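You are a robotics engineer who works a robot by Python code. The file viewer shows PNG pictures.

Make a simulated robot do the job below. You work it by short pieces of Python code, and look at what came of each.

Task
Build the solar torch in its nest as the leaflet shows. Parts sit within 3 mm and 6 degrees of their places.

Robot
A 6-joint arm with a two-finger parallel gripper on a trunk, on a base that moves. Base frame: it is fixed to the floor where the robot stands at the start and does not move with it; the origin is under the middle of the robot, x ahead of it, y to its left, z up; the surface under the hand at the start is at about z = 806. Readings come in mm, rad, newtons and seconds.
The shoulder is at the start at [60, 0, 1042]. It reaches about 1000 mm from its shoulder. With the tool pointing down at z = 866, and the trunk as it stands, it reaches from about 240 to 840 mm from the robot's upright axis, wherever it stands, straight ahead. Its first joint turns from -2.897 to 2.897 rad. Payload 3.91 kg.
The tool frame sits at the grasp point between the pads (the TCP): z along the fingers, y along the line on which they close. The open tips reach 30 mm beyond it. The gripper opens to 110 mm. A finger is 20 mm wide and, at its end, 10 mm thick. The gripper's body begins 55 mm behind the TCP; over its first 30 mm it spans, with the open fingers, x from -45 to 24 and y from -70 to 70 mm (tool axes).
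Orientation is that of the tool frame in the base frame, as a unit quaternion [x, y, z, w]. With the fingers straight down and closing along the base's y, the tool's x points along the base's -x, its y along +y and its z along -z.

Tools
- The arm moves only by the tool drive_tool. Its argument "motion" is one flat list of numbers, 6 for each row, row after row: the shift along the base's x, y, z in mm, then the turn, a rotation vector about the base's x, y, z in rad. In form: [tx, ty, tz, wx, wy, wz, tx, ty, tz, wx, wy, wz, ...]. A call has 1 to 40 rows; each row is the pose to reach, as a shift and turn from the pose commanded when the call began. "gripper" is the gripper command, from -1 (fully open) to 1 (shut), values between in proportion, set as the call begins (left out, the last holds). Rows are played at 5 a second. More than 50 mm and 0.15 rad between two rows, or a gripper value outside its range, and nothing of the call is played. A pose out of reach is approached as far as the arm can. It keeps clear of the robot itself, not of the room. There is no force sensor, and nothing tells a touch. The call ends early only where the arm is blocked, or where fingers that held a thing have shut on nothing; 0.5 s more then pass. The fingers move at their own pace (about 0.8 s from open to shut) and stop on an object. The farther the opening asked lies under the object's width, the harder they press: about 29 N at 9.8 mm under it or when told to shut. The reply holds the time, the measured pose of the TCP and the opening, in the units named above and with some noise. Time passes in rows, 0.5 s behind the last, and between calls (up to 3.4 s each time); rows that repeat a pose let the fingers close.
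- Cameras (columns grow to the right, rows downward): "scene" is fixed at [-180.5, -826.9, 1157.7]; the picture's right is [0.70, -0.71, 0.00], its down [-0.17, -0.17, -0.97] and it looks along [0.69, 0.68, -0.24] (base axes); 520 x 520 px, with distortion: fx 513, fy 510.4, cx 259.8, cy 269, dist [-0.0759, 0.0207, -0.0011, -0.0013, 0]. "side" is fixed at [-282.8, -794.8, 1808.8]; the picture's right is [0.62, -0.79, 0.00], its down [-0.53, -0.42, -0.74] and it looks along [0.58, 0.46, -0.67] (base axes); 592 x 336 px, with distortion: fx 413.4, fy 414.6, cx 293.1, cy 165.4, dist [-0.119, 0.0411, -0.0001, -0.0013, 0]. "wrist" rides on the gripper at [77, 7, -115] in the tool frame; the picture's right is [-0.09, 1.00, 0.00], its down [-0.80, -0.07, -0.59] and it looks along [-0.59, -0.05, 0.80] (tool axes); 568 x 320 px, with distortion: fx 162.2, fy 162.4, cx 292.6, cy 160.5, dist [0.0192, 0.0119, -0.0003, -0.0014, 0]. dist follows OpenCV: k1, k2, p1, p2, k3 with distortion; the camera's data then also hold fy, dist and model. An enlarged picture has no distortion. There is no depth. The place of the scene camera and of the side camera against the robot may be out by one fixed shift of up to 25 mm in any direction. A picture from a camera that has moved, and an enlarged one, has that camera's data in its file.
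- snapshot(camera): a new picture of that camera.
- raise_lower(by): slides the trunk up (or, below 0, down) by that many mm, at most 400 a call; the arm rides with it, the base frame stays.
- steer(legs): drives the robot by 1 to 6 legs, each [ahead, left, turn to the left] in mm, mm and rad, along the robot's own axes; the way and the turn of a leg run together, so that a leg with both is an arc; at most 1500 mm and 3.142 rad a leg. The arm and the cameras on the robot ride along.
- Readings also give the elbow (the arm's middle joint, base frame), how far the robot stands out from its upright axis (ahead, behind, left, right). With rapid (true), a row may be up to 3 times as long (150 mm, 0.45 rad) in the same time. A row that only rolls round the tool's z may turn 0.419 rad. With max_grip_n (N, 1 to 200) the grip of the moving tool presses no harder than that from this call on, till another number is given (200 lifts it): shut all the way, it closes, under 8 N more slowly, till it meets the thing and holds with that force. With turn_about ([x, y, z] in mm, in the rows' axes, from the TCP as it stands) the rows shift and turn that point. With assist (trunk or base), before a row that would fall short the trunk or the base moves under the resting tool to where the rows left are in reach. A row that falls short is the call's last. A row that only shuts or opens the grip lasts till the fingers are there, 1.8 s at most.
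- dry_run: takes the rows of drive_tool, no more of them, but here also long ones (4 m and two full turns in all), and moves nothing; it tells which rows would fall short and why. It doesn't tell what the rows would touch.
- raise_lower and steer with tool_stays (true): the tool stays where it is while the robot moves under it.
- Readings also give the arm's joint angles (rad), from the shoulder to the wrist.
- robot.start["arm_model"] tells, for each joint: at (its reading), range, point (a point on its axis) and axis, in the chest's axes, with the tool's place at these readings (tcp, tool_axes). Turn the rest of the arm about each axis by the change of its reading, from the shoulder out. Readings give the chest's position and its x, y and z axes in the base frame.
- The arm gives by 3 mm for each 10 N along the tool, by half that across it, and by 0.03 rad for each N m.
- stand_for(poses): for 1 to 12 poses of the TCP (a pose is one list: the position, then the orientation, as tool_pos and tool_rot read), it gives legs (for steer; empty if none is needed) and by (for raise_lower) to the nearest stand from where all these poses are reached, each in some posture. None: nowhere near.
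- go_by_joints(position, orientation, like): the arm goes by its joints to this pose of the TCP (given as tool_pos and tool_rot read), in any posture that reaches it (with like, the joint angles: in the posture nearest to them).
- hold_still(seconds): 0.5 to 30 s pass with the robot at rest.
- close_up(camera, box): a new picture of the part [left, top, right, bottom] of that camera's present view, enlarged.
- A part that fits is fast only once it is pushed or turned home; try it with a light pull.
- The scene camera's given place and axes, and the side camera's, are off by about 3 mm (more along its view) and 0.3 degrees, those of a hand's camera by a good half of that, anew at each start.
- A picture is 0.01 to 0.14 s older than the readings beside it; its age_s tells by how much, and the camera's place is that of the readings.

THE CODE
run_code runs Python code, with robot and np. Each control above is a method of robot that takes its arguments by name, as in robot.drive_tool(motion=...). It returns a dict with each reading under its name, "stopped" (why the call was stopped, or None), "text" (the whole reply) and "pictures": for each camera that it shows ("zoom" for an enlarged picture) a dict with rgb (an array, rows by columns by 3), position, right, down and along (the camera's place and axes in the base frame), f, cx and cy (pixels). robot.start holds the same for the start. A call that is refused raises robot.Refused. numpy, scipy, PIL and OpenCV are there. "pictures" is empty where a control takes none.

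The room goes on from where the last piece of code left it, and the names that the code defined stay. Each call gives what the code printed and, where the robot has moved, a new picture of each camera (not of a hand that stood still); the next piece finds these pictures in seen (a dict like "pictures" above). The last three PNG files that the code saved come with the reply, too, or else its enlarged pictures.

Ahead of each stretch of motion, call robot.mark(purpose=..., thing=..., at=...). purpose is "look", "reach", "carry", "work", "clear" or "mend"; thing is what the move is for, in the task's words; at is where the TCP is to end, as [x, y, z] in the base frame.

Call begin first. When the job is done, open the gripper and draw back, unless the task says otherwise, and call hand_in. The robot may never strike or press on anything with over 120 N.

Request:
begin()

```text
The code runs in /workdir/runs/start0.
clock: 0.0
tool_pos: [489.5, 128.0, 1133.5]
tool_rot: [0.0, 1.0, 0.0, 0.0]
opening: 109.9
joint angles: [-0.436, 0.353, 0.0, 1.428, 0.0, 1.361, 0.436]
elbow: [150.9, 44.7, 1460.7]
trunk travel left (down, up): [-457.0, 83.0]
robot x, y, heading: [-1.6, 3.5, 0.002]
stands out: [538.0, 280.0, 280.0, 280.0]
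chest position: [-0.0, -1.2, 1041.5]
chest axes: [[1.0, 0.0, -0.0007], [0.0, 1.0, -0.0005], [0.0007, 0.0005, 1.0]]
at 0 s; pictures: scene, wrist, side
```

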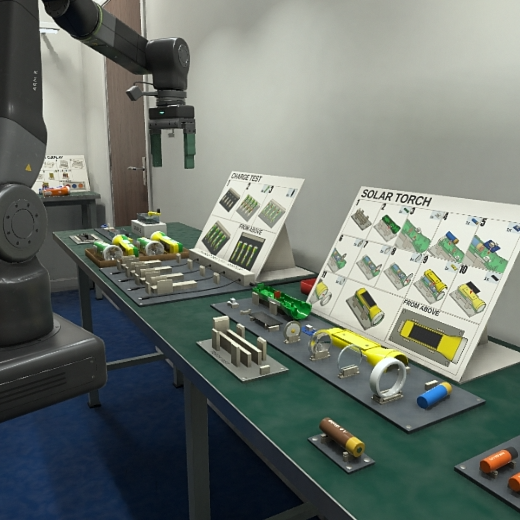

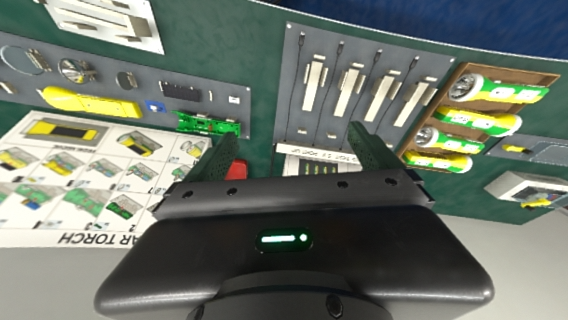

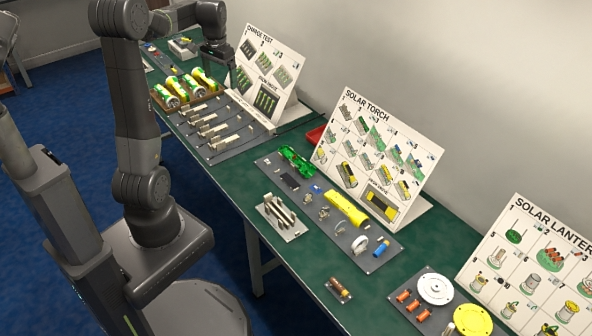

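```python
print(robot.start.keys())
print(robot.start['arm_model'])
for k,p in robot.start['pictures'].items():
    print(k,{a:(b if a!='rgb' else b.shape) for a,b in p.items()})
r=robot.close_up(camera='scene',box=[300,180,520,400])
print(r['text']); print({a:(b if a!='rgb' else b.shape) for a,b in r['pictures']['zoom'].items()})
r=robot.close_up(camera='scene',box=[190,270,350,430])
r=robot.close_up(camera='scene',box=[300,310,480,490])
```

```text
dict_keys(['stopped', 'text', 'clock', 'tool_pos', 'tool_rot', 'opening', 'joint angles', 'elbow', 'trunk travel left (down, up)', 'robot x, y, heading', 'stands out', 'chest position', 'chest axes', 'pictures', 'arm_model'])
{'at': [-0.43616, 0.35256, 0.0, 1.42838, 0.0, 1.36083, 0.43616], 'range': [[-2.86234, 2.86234], [-1.46608, 2.05949], [0.0, 0.0], [0.03491, 2.6529], [-2.86234, 2.86234], [-2.00713, 2.00713], [-3.00197, 3.00197]], 'point': [[59.4, -0.4, -179.8], [59.3, -0.5, 0.2], [99.6, 18.3, 121.3], [151.0, 42.2, 421.1], [243.7, 85.5, 348.2], [488.3, 127.6, 297.4], [488.3, 127.7, 227.4]], 'axis': [[0.0007, 0.0005, -1.0], [-0.4225, 0.9064, 0.0001], [0.0, 0.0, 0.0], [-0.4225, 0.9064, 0.0001], [0.8866, 0.4133, -0.2077], [-0.4225, 0.9064, 0.0001], [0.0006, 0.0004, -1.0]], 'slides': [False, False, False, False, False, False, False], 'tcp': [488.4, 127.7, 92.4], 'tool_axes': [[-1.0, -0.0001, -0.0006], [-0.0001, 1.0, 0.0004], [0.0006, 0.0004, -1.0]]}
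scene {'position': array([-180.5, -826.9, 1157.7]), 'right': array([ 0.7037, -0.7105,  0.    ]), 'down': array([-0.1692, -0.1676, -0.9712]), 'along': array([ 0.69  ,  0.6835, -0.2382]), 'f': 513.0, 'cx': 259.8, 'cy': 269.0, 'fy': 510.4, 'dist': array([-0.0759,  0.0207, -0.0011, -0.0013,  0.    ]), 'model': 'radial', 'age_s': 0.079, 'rgb': (520, 520, 3)}
wrist {'position': array([ 413.2,  137. , 1247.7]), 'right': array([ 0.0878,  0.9961, -0.0015]), 'down': array([ 0.8013, -0.0698,  0.5942]), 'along': array([ 0.5918, -0.0534, -0.8043]), 'f': 162.2, 'cx': 292.6, 'cy': 160.5, 'fy': 162.4, 'dist': array([ 0.0192,  0.0119, -0.0003, -0.0014,  0.    ]), 'model': 'radial', 'age_s': 0.035, 'rgb': (320, 568, 3)}
side {'position': array([-282.8, -794.8, 1808.8]), 'right': array([ 0.6192, -0.7852,  0.    ]), 'down': array([-0.5283, -0.4167, -0.7398]), 'along': array([ 0.5809,  0.4581, -0.6729]), 'f': 413.4, 'cx': 293.1, 'cy': 165.4, 'fy': 414.6, 'dist': array([-1.19e-01,  4.11e-02, -1.00e-04, -1.30e-03,  0.00e+00]), 'model': 'radial', 'age_s': 0.088, 'rgb': (336, 592, 3)}
2.29 times; it has an f, cx and cy of its own
{'position': array([-180.5, -826.9, 1157.7]), 'right': array([ 0.7037, -0.7105,  0.    ]), 'down': array([-0.1692, -0.1676, -0.9712]), 'along': array([ 0.69  ,  0.6835, -0.2382]), 'f': 1175.2, 'cx': -92.2, 'cy': 209.6, 'age_s': 0.079, 'rgb': (520, 520, 3)}
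at 0 s; pictures: 002_zoom.png, 003_zoom.png, 004_zoom.png
```

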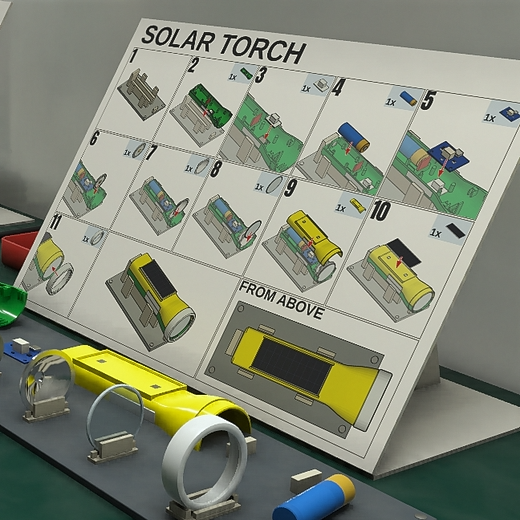

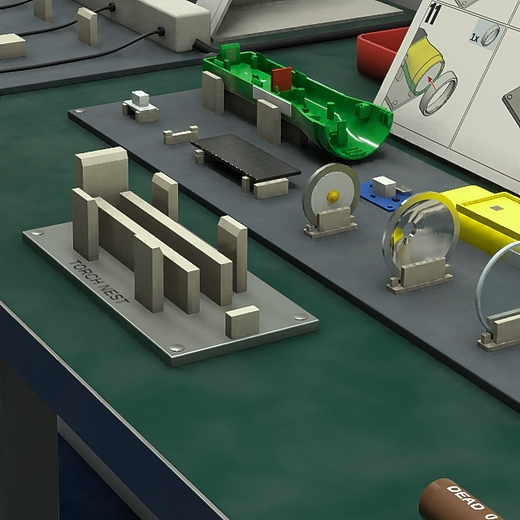

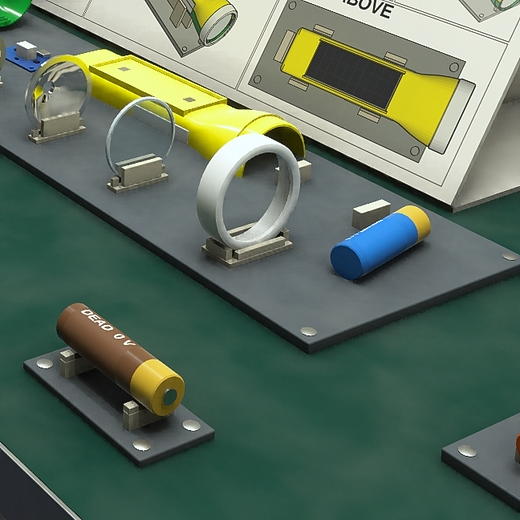

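```python
from PIL import Image
import cv2
def zoom(cam,box,name=None,up=2):
    r=robot.close_up(camera=cam,box=box)
    p=r['pictures']['zoom']
    if name:
        im=Image.fromarray(p['rgb']); im=im.resize((im.width*up,im.height*up),Image.LANCZOS); im.save(name)
    return p
zoom('scene',[340,195,420,275],'a.png')
zoom('scene',[390,200,470,280],'b.png')
zoom('scene',[440,205,520,285],'c.png')
```

```text
at 0 s; pictures: a.png, b.png, c.png
```

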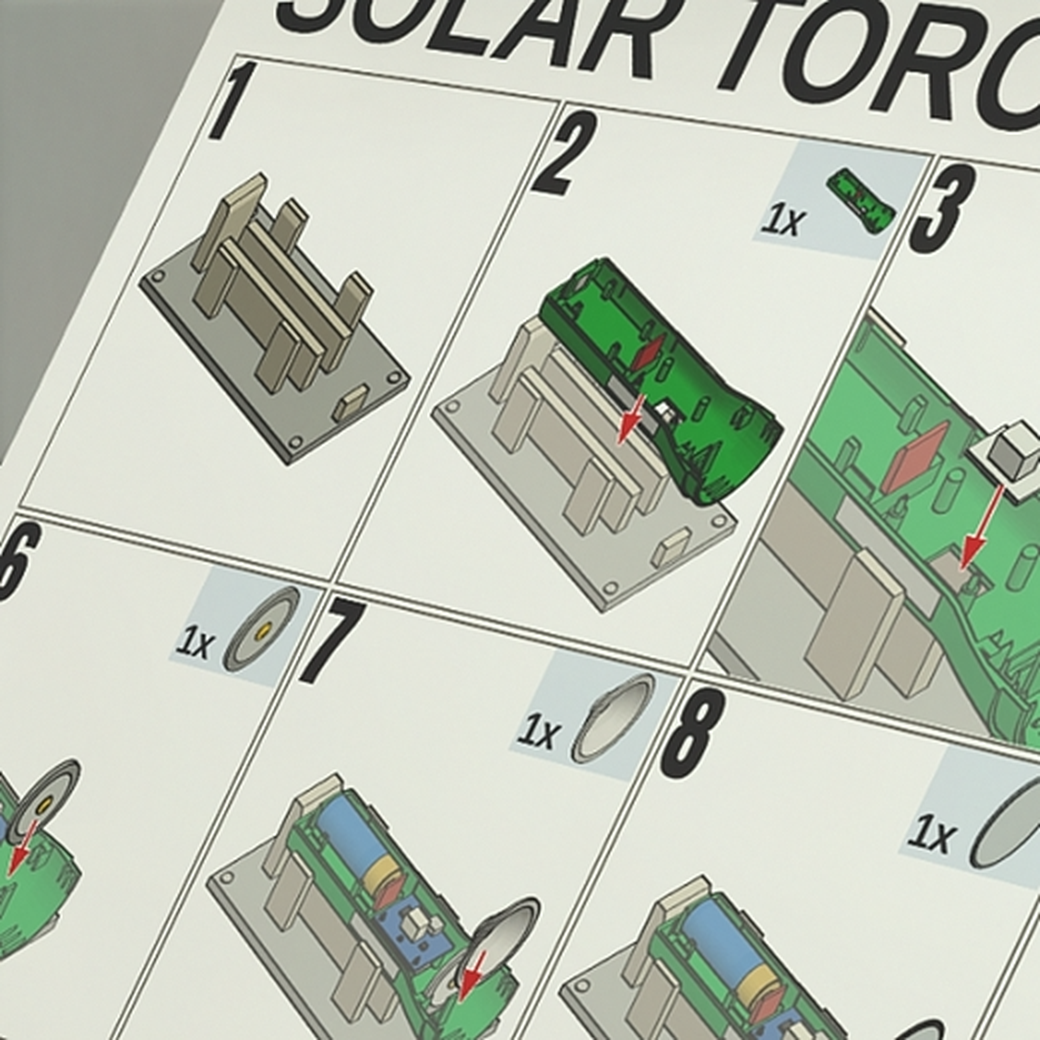

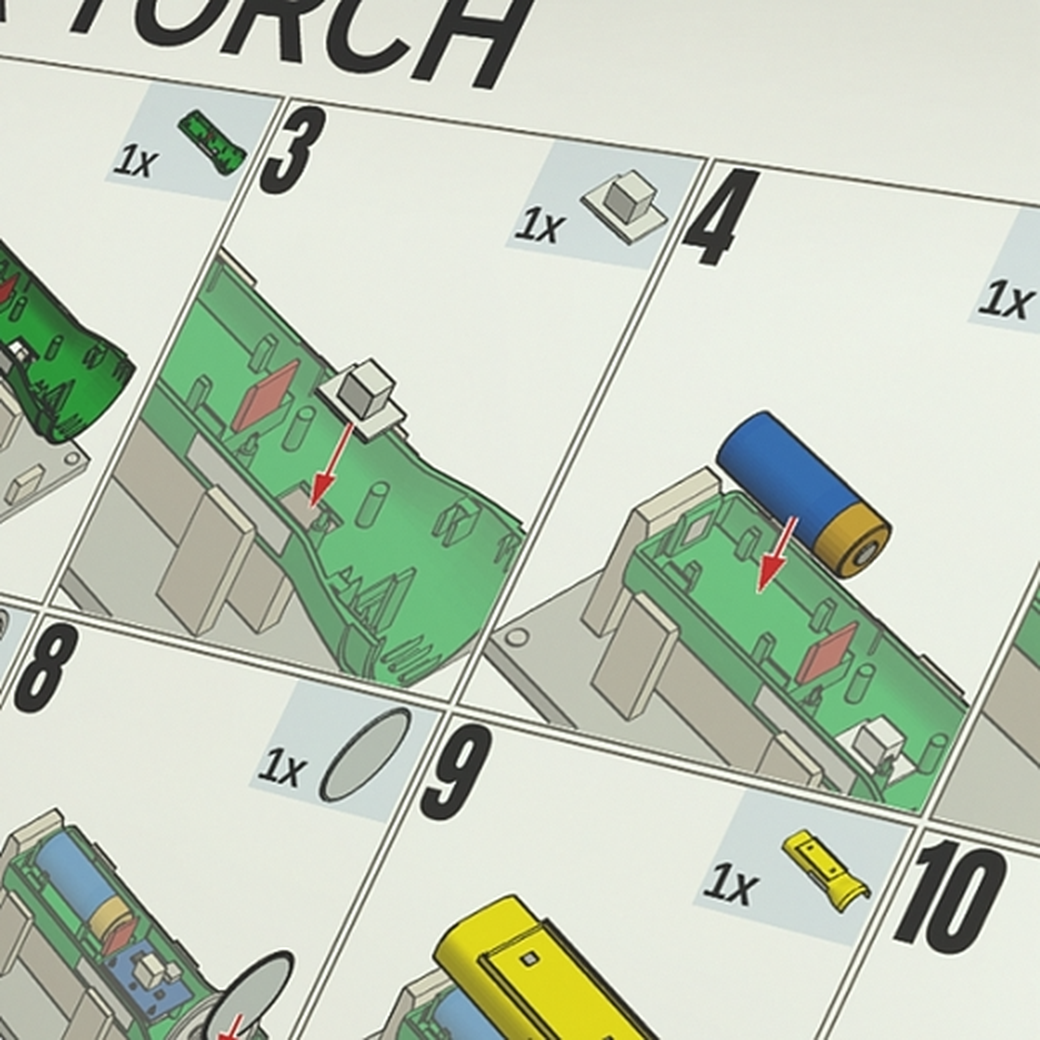

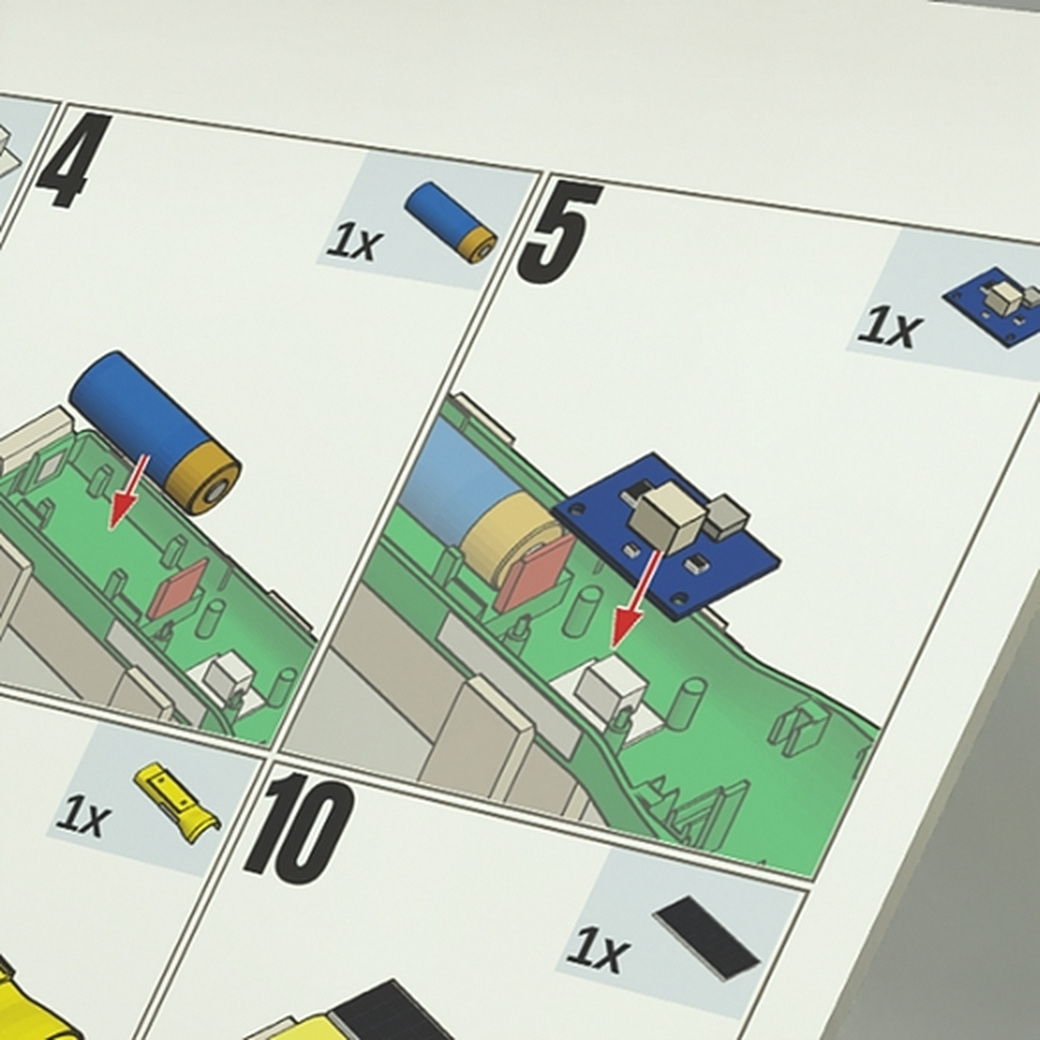

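```python
zoom('scene',[305,230,385,310],'a.png')
zoom('scene',[375,240,455,320],'b.png')
zoom('scene',[420,255,500,335],'c.png')
```

```text
at 0 s; pictures: a.png, b.png, c.png
```

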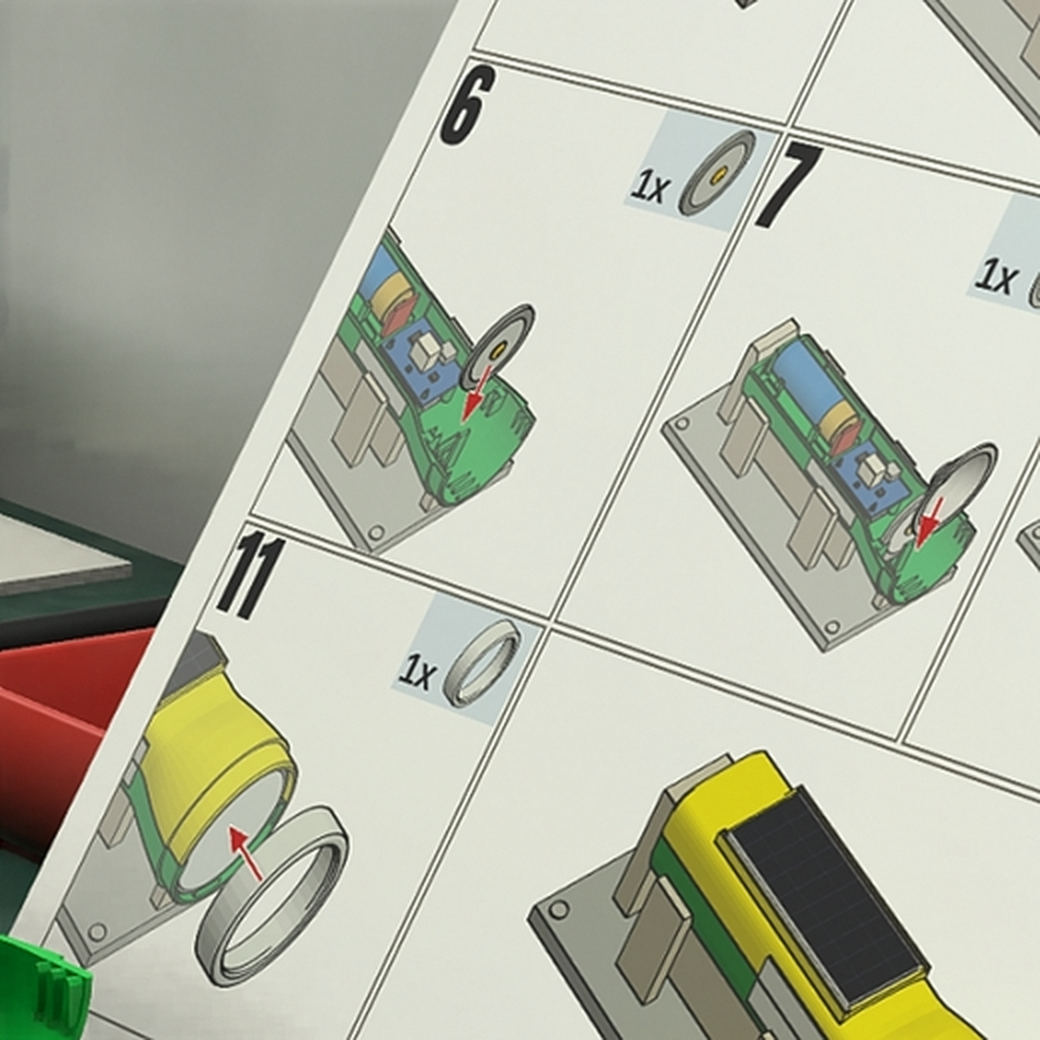

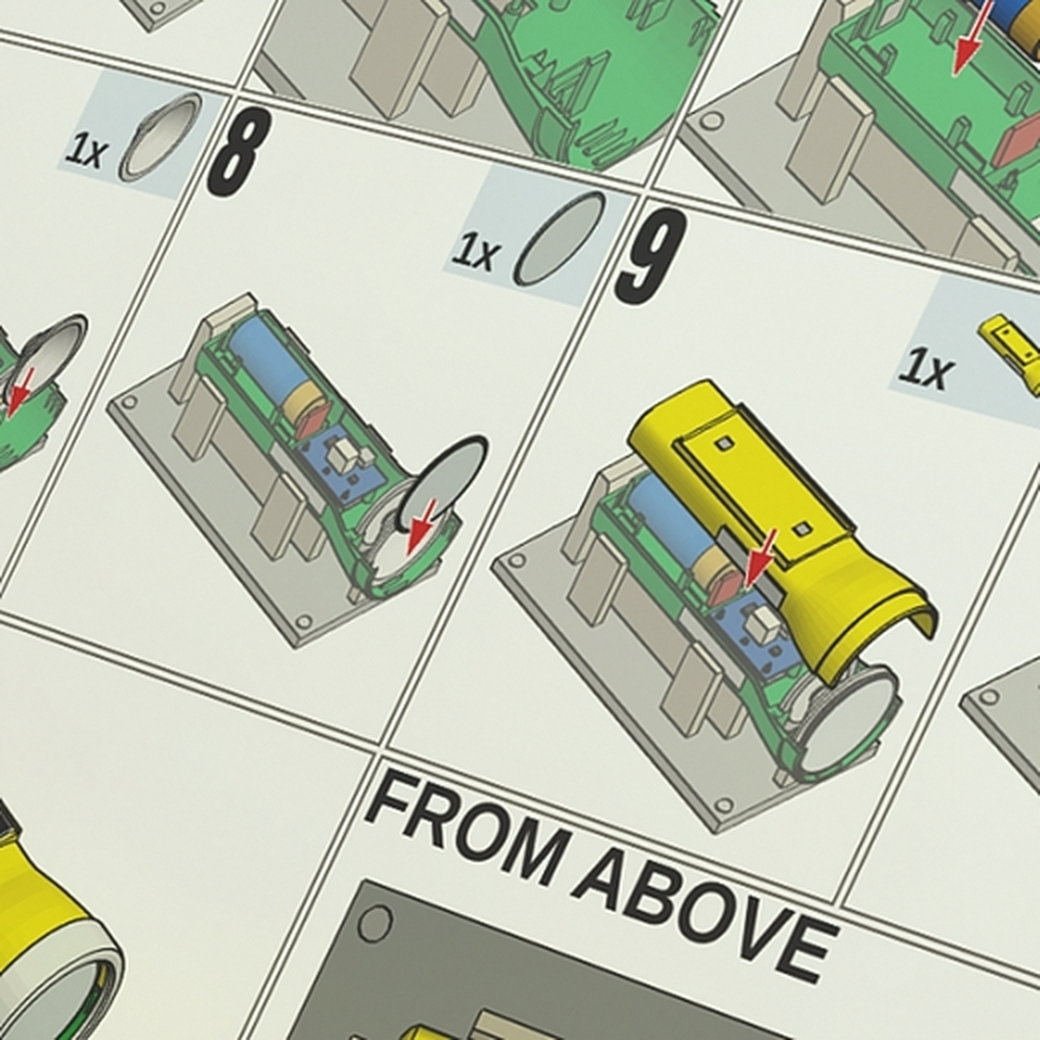

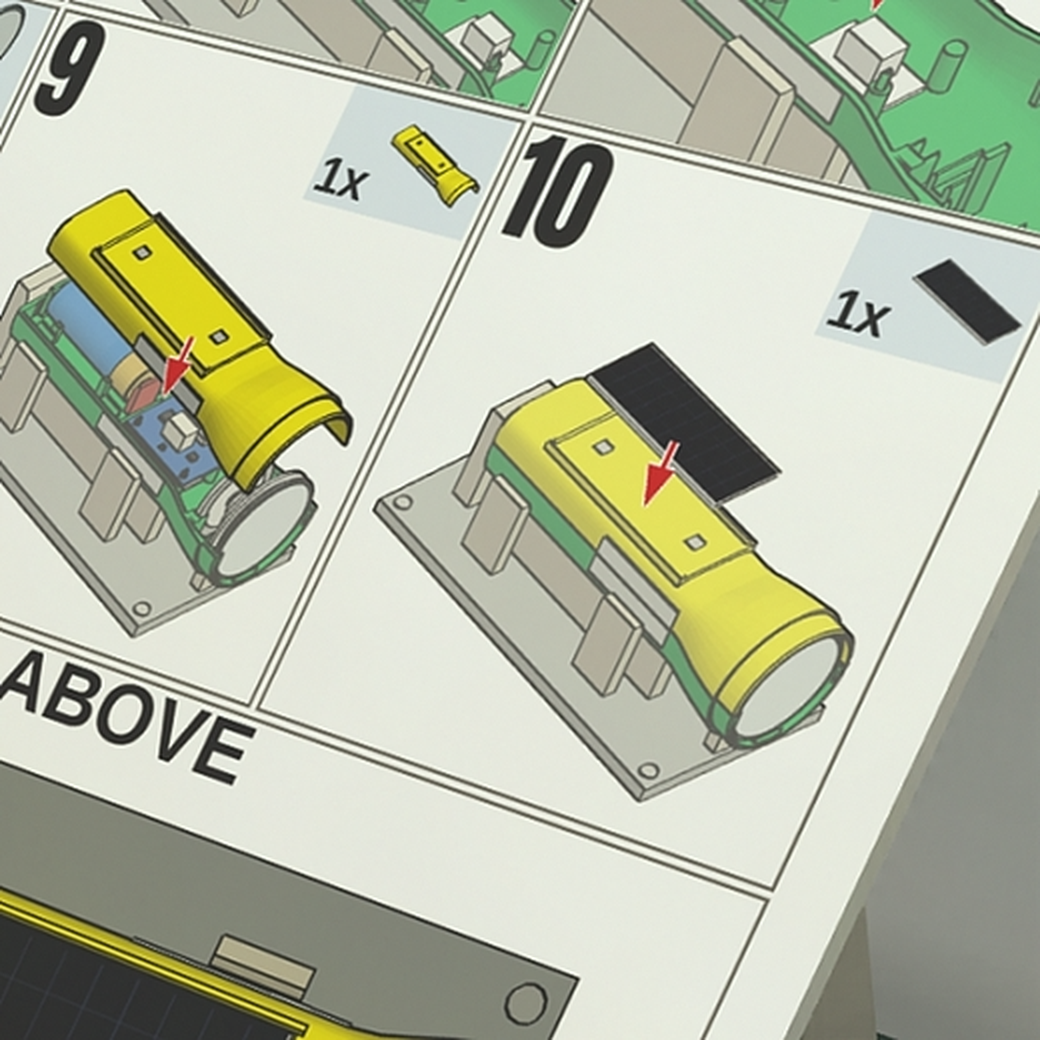

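```python
zoom('scene',[380,290,480,390],'a.png')
zoom('scene',[330,270,410,350],'b.png')
zoom('side',[240,130,420,310],'c.png',3)
```

```text
at 0 s; pictures: a.png, b.png, c.png
```

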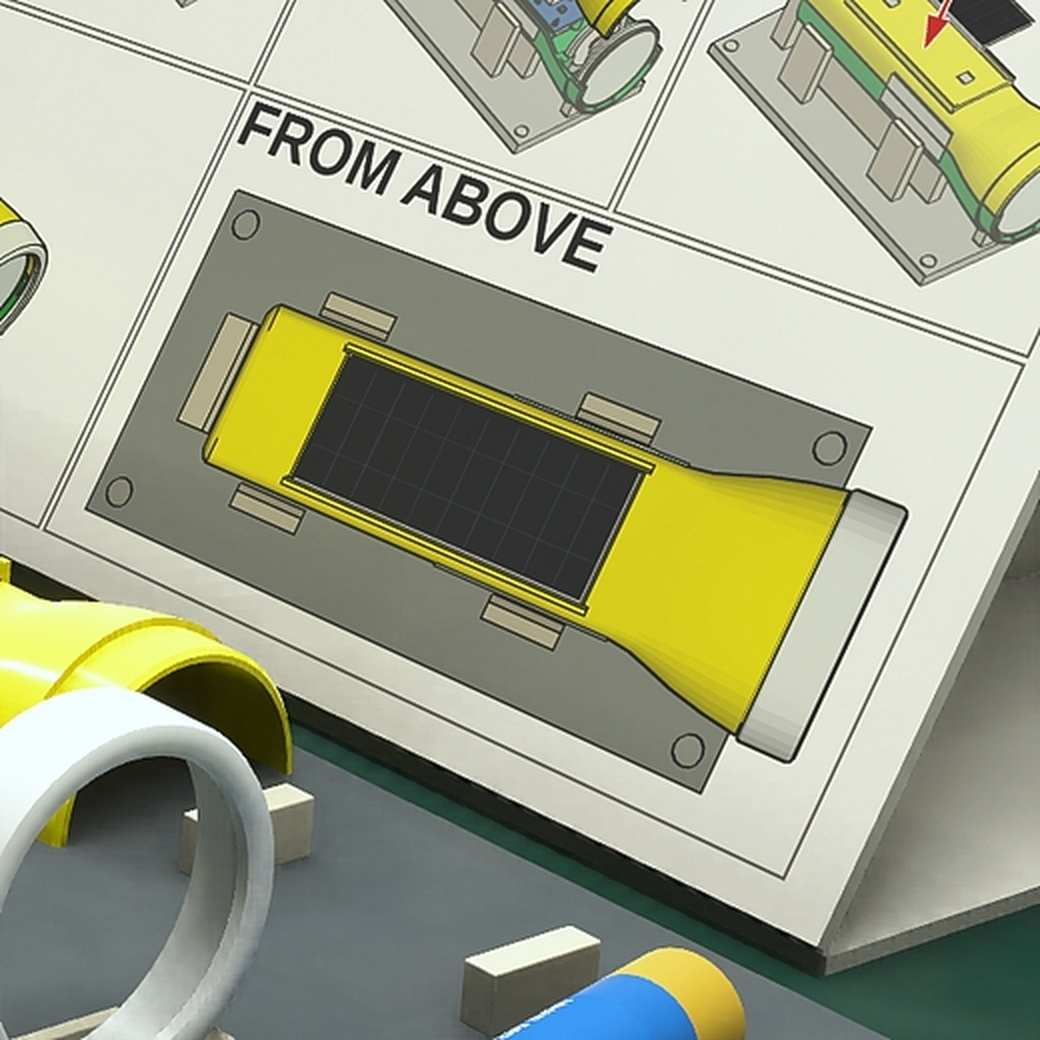

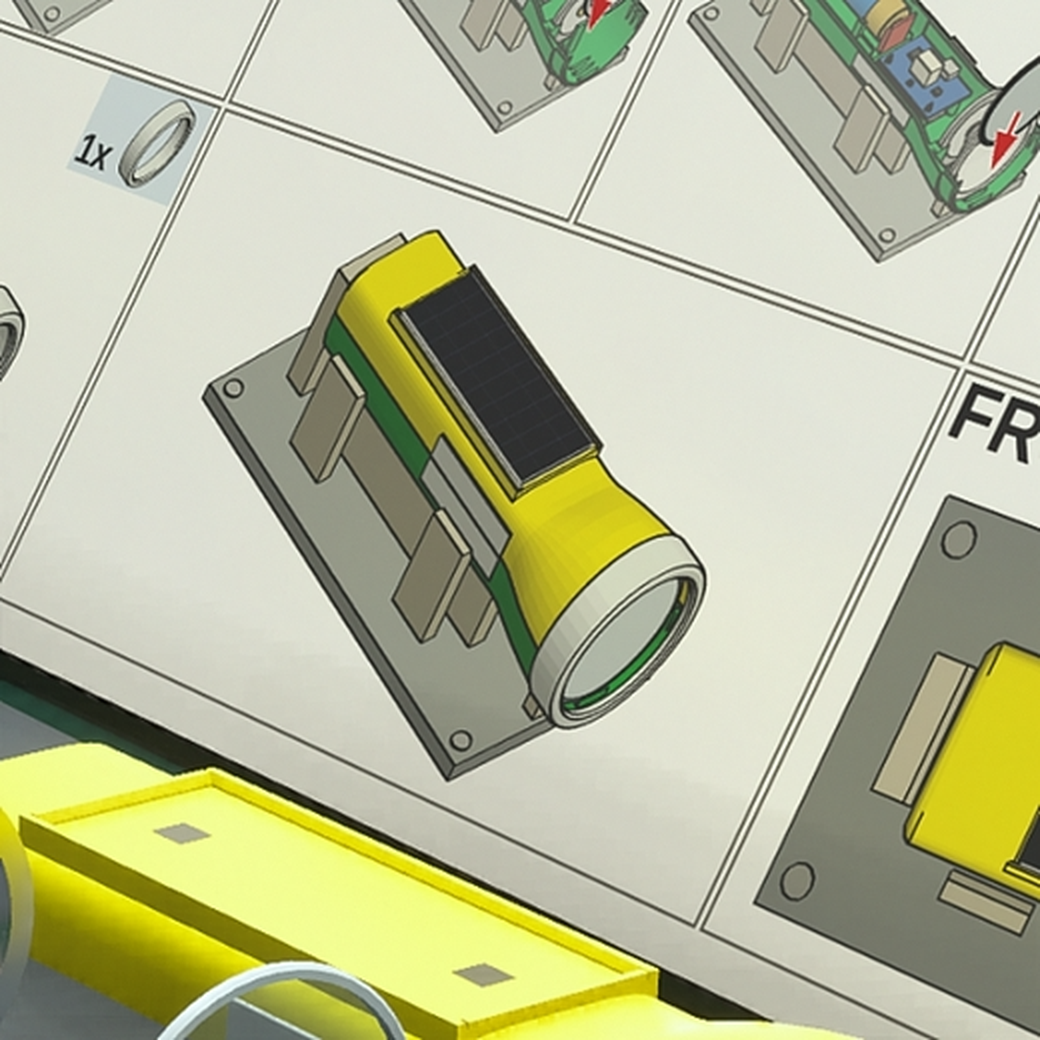

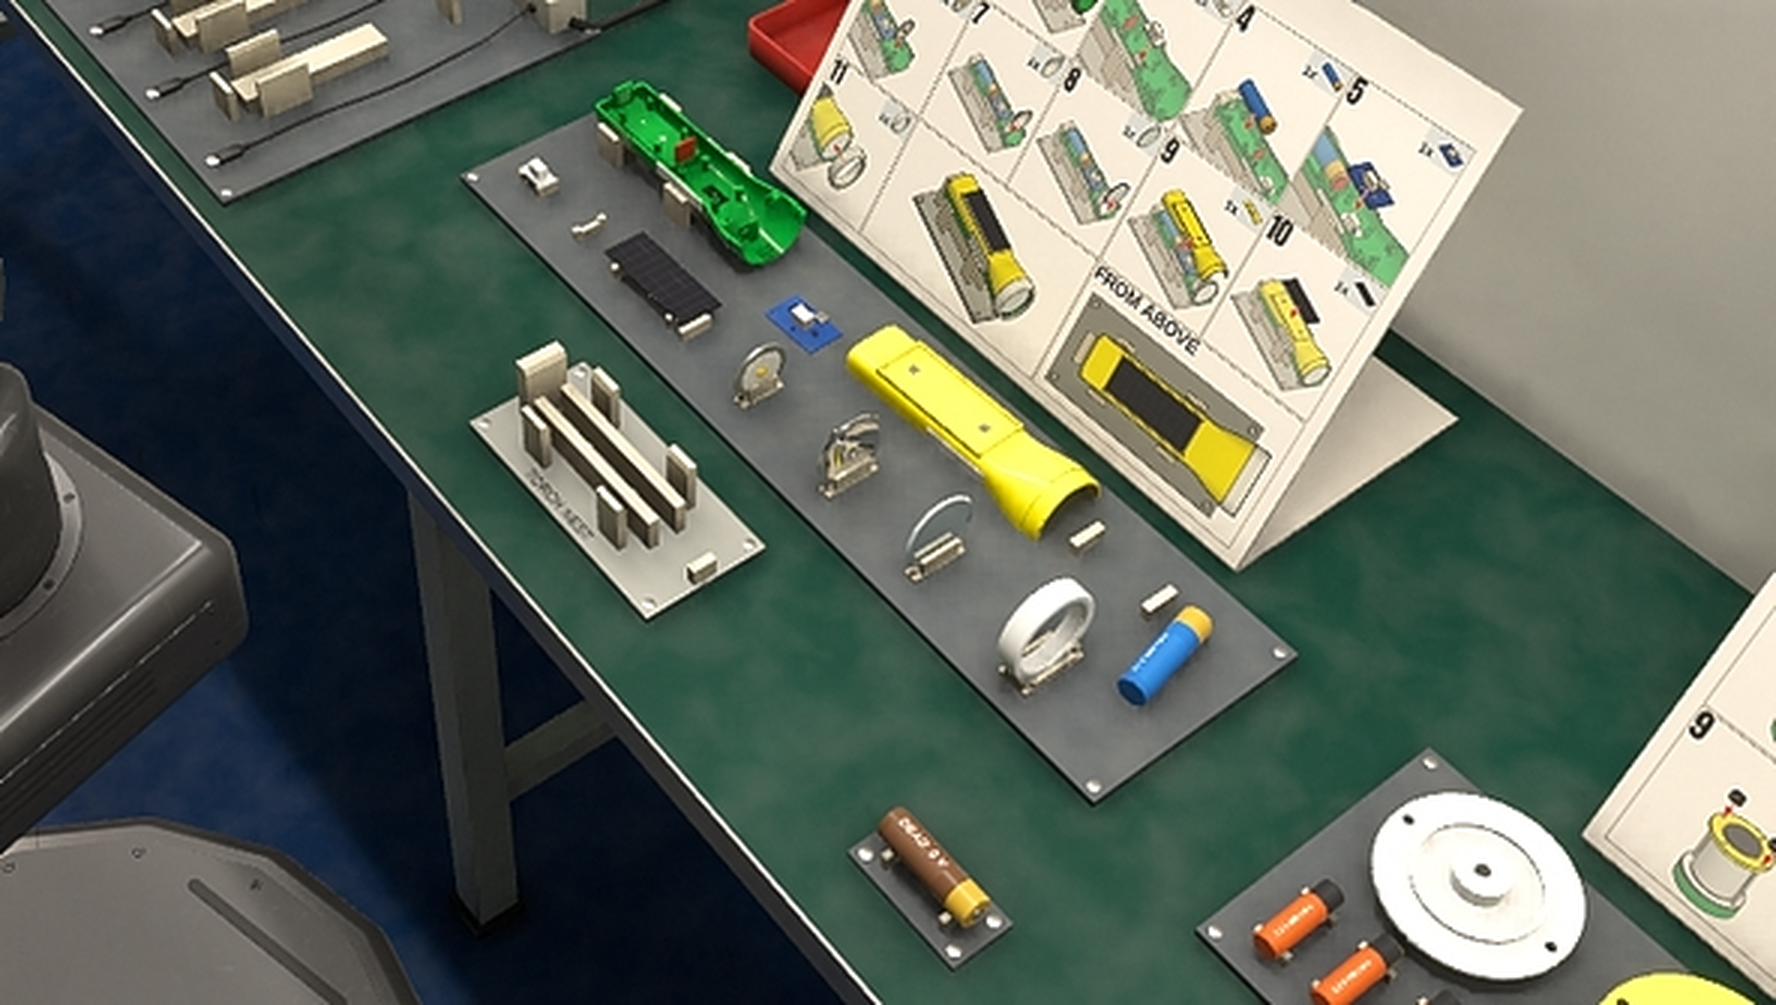

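```python
Z={}
Z['s_nest']=zoom('scene',[195,300,290,395],'a.png')
Z['s_shell']=zoom('scene',[225,265,315,355],'b.png')
Z['s_mid']=zoom('scene',[280,305,365,390],'c.png')
```

```text
at 0 s; pictures: a.png, b.png, c.png
```

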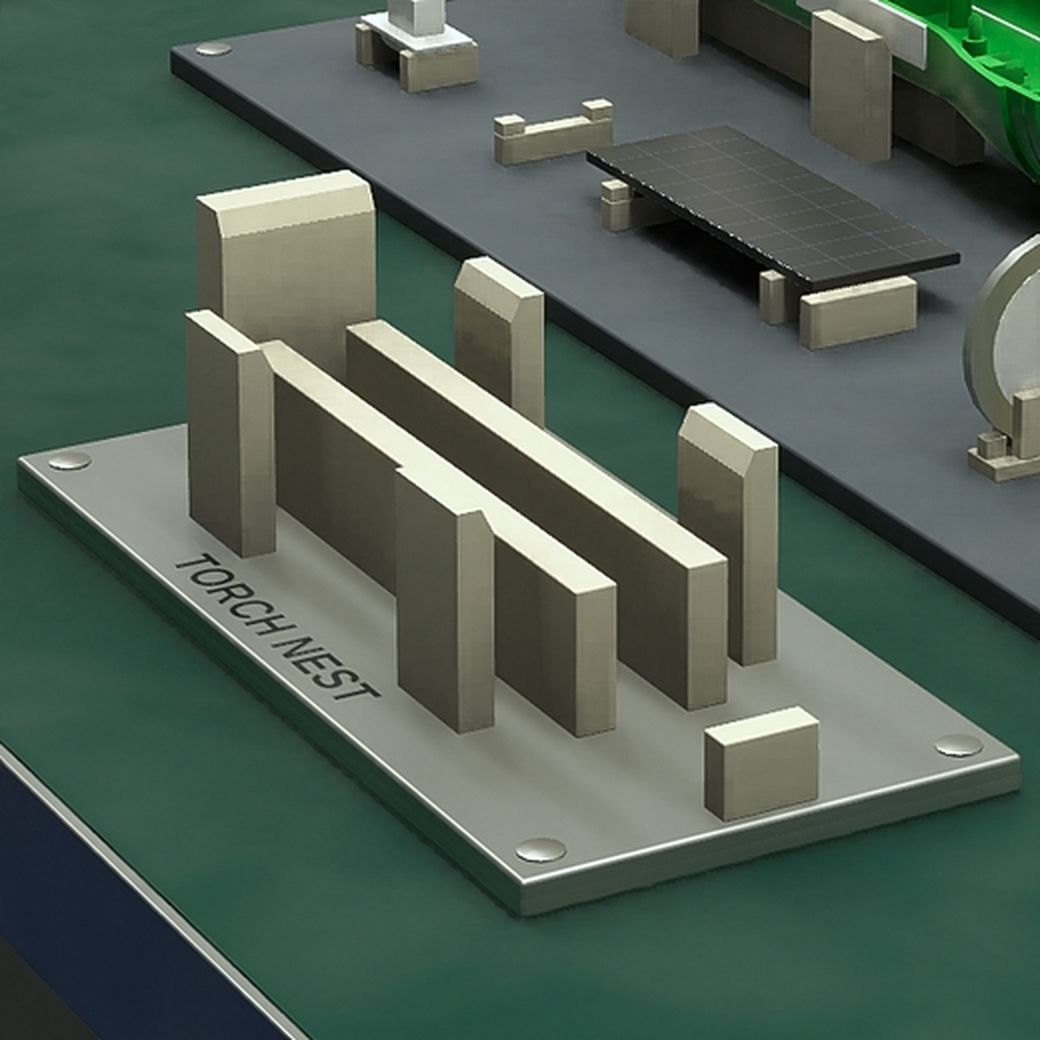

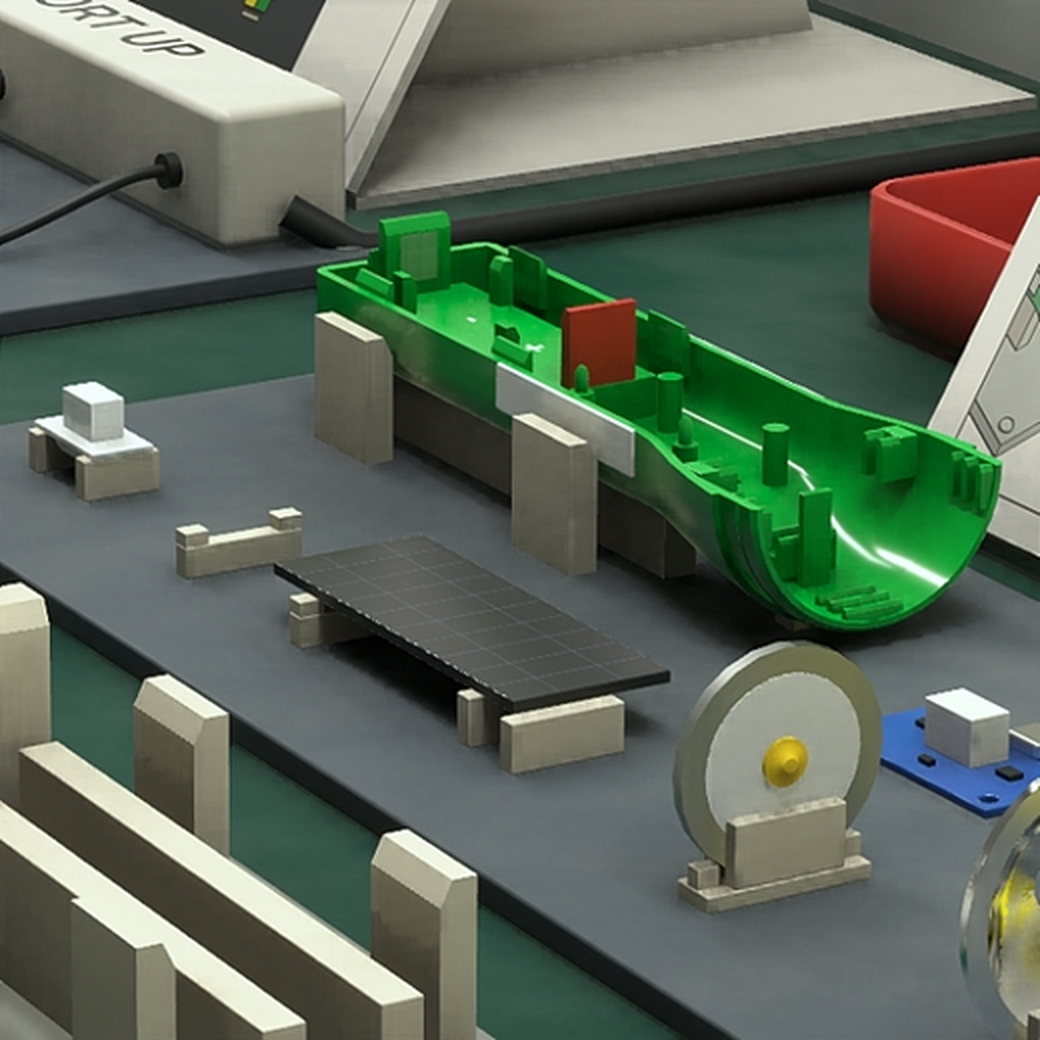

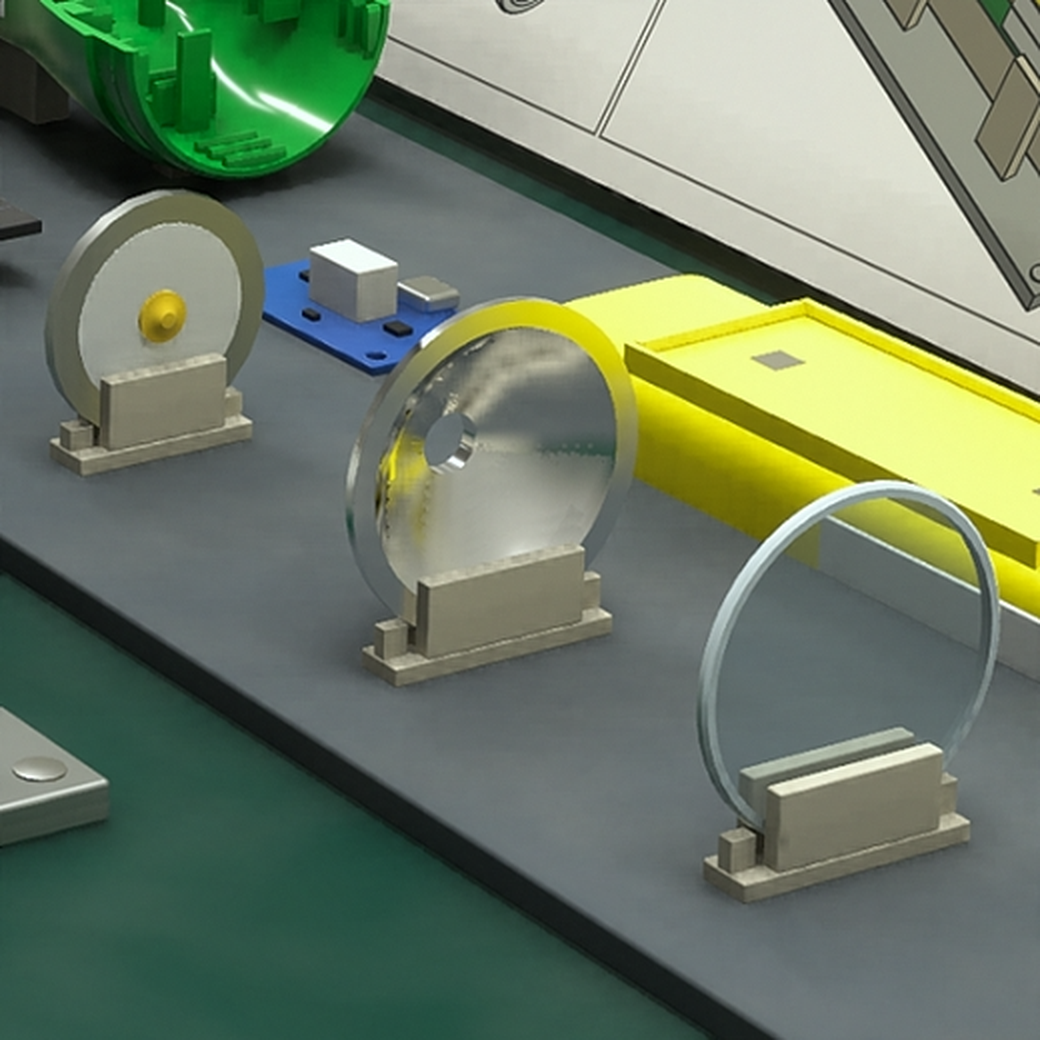

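```python
Z['s_end']=zoom('scene',[360,335,460,435],'a.png')
Z['w0a']=zoom('wrist',[130,60,270,160],'b.png',3)
Z['w0b']=zoom('wrist',[0,0,180,130],'c.png',3)
for k in Z: print(k,Z[k]['rgb'].shape,Z[k]['f'],Z[k]['cx'],Z[k]['cy'],Z[k]['position'])
```

```text
s_nest (520, 520, 3) 2771.2 353.7 -168.5 [-180.5 -826.9 1157.7]
s_shell (520, 520, 3) 2938.6 201.1 22.9 [-180.5 -826.9 1157.7]
s_mid (520, 520, 3) 3083.5 -119.9 -217.7 [-180.5 -826.9 1157.7]
s_end (520, 520, 3) 2567.0 -504.0 -333.4 [-180.5 -826.9 1157.7]
w0a (319, 568, 3) 523.6 574.0 320.5 [ 413.2  137.  1247.7]
w0b (319, 568, 3) 410.8 746.2 386.9 [ 413.2  137.  1247.7]
at 0 s; pictures: a.png, b.png, c.png
```

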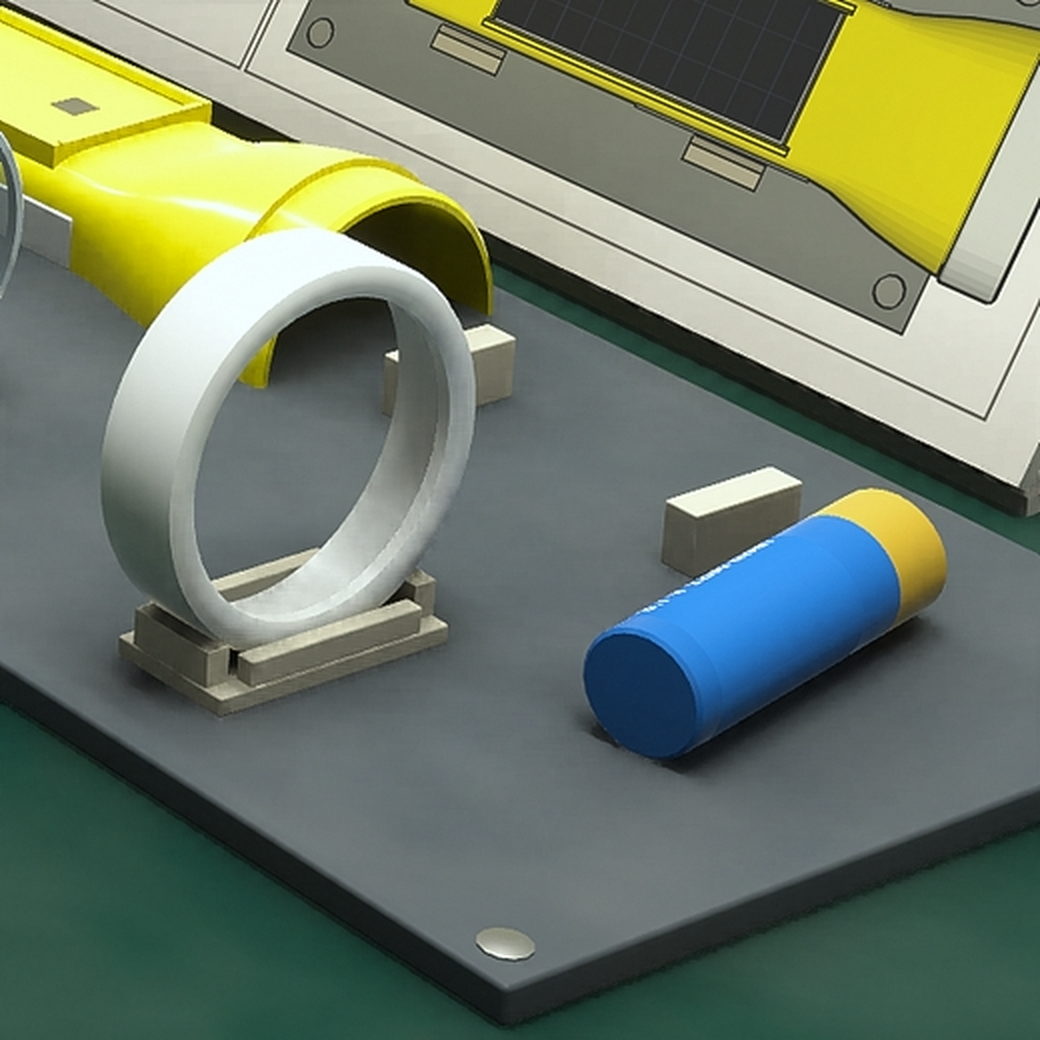

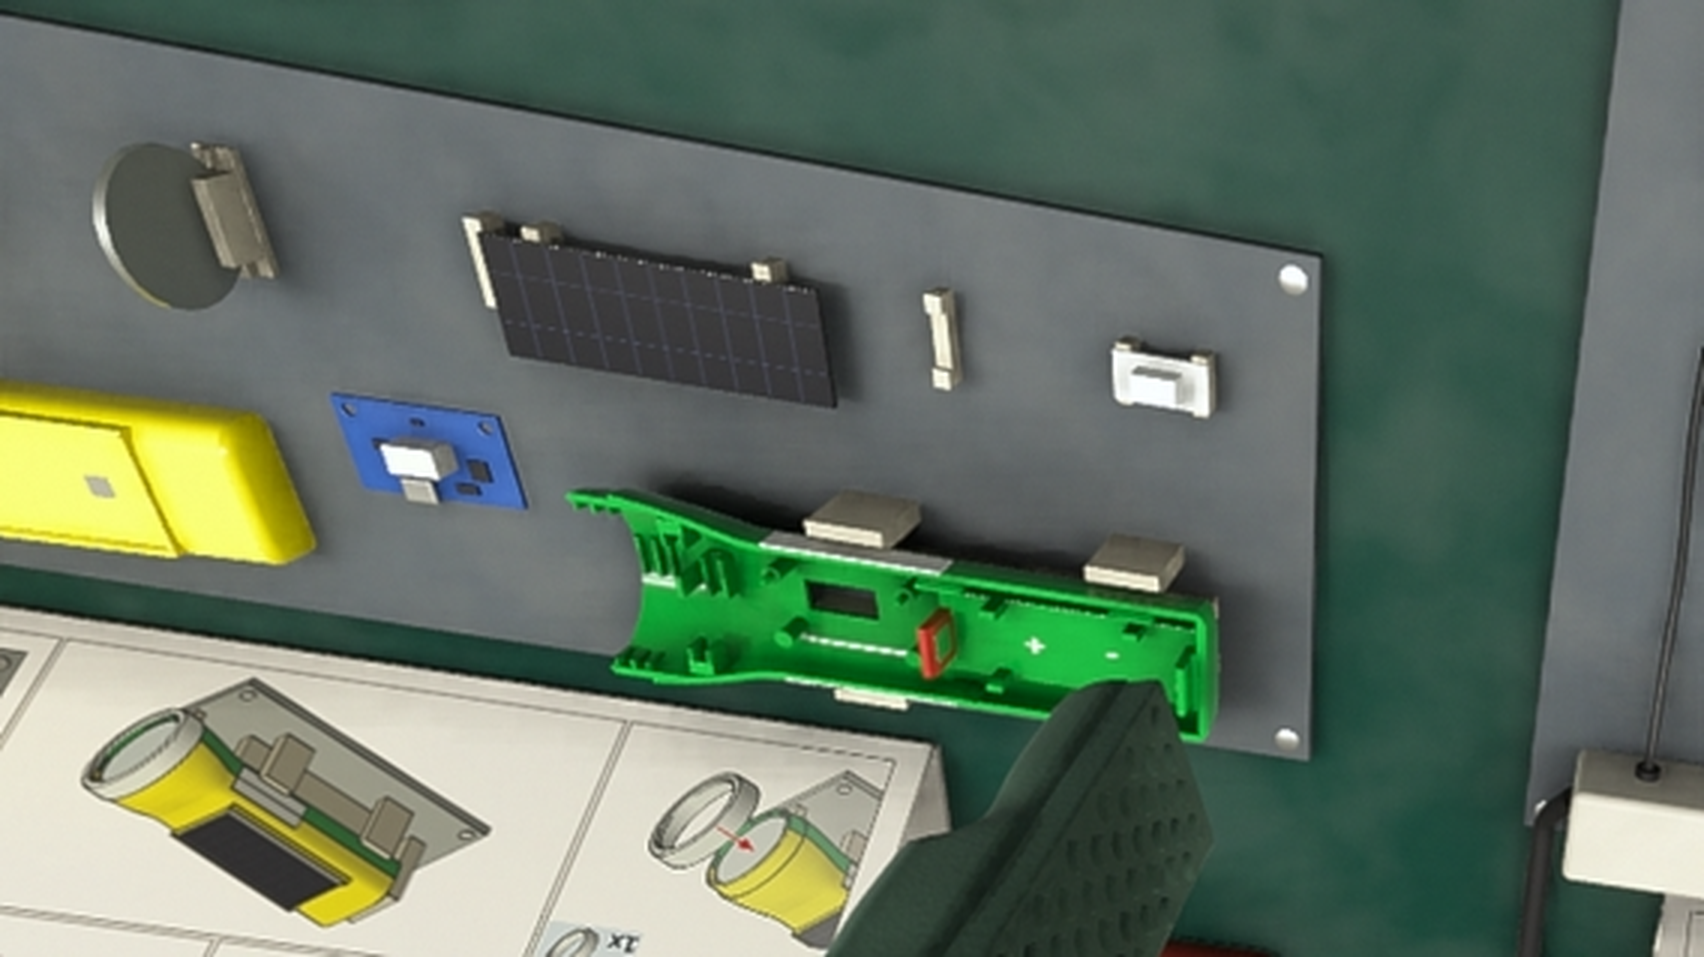

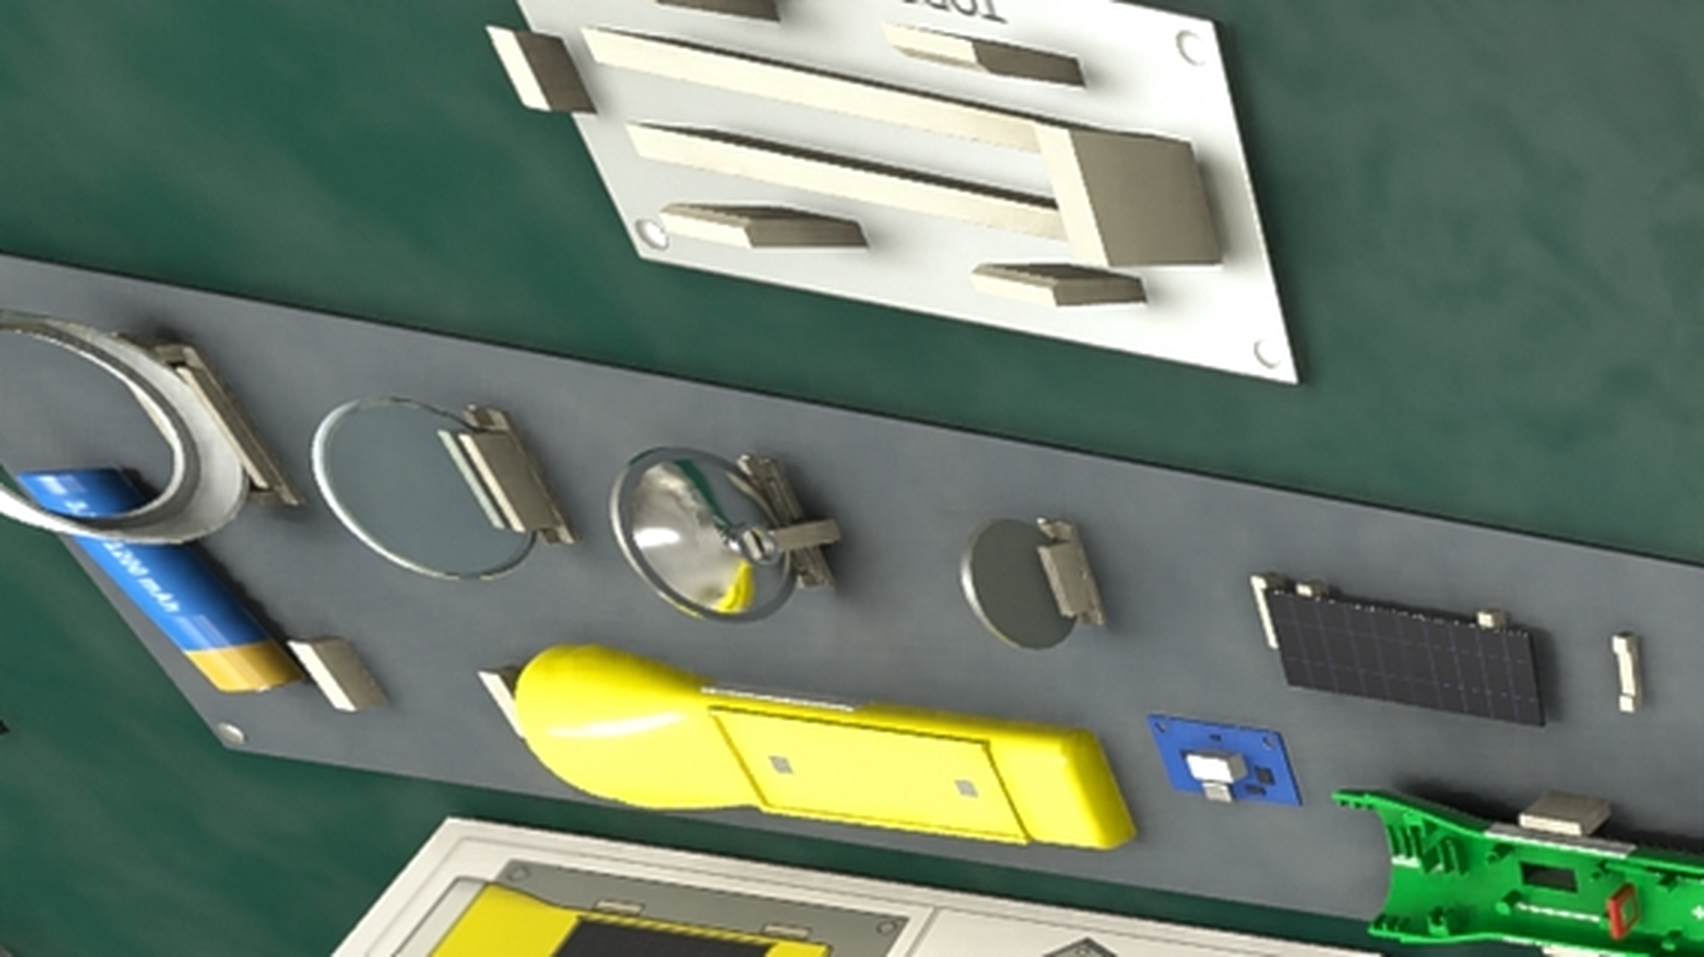

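```python
Z['d_nest']=zoom('side',[235,188,335,245],'a.png',3)
Z['d_shell']=zoom('side',[245,140,345,197],'b.png',3)
Z['d_mid']=zoom('side',[290,180,390,237],'c.png',3)
```

```text
at 0 s; pictures: a.png, b.png, c.png
```

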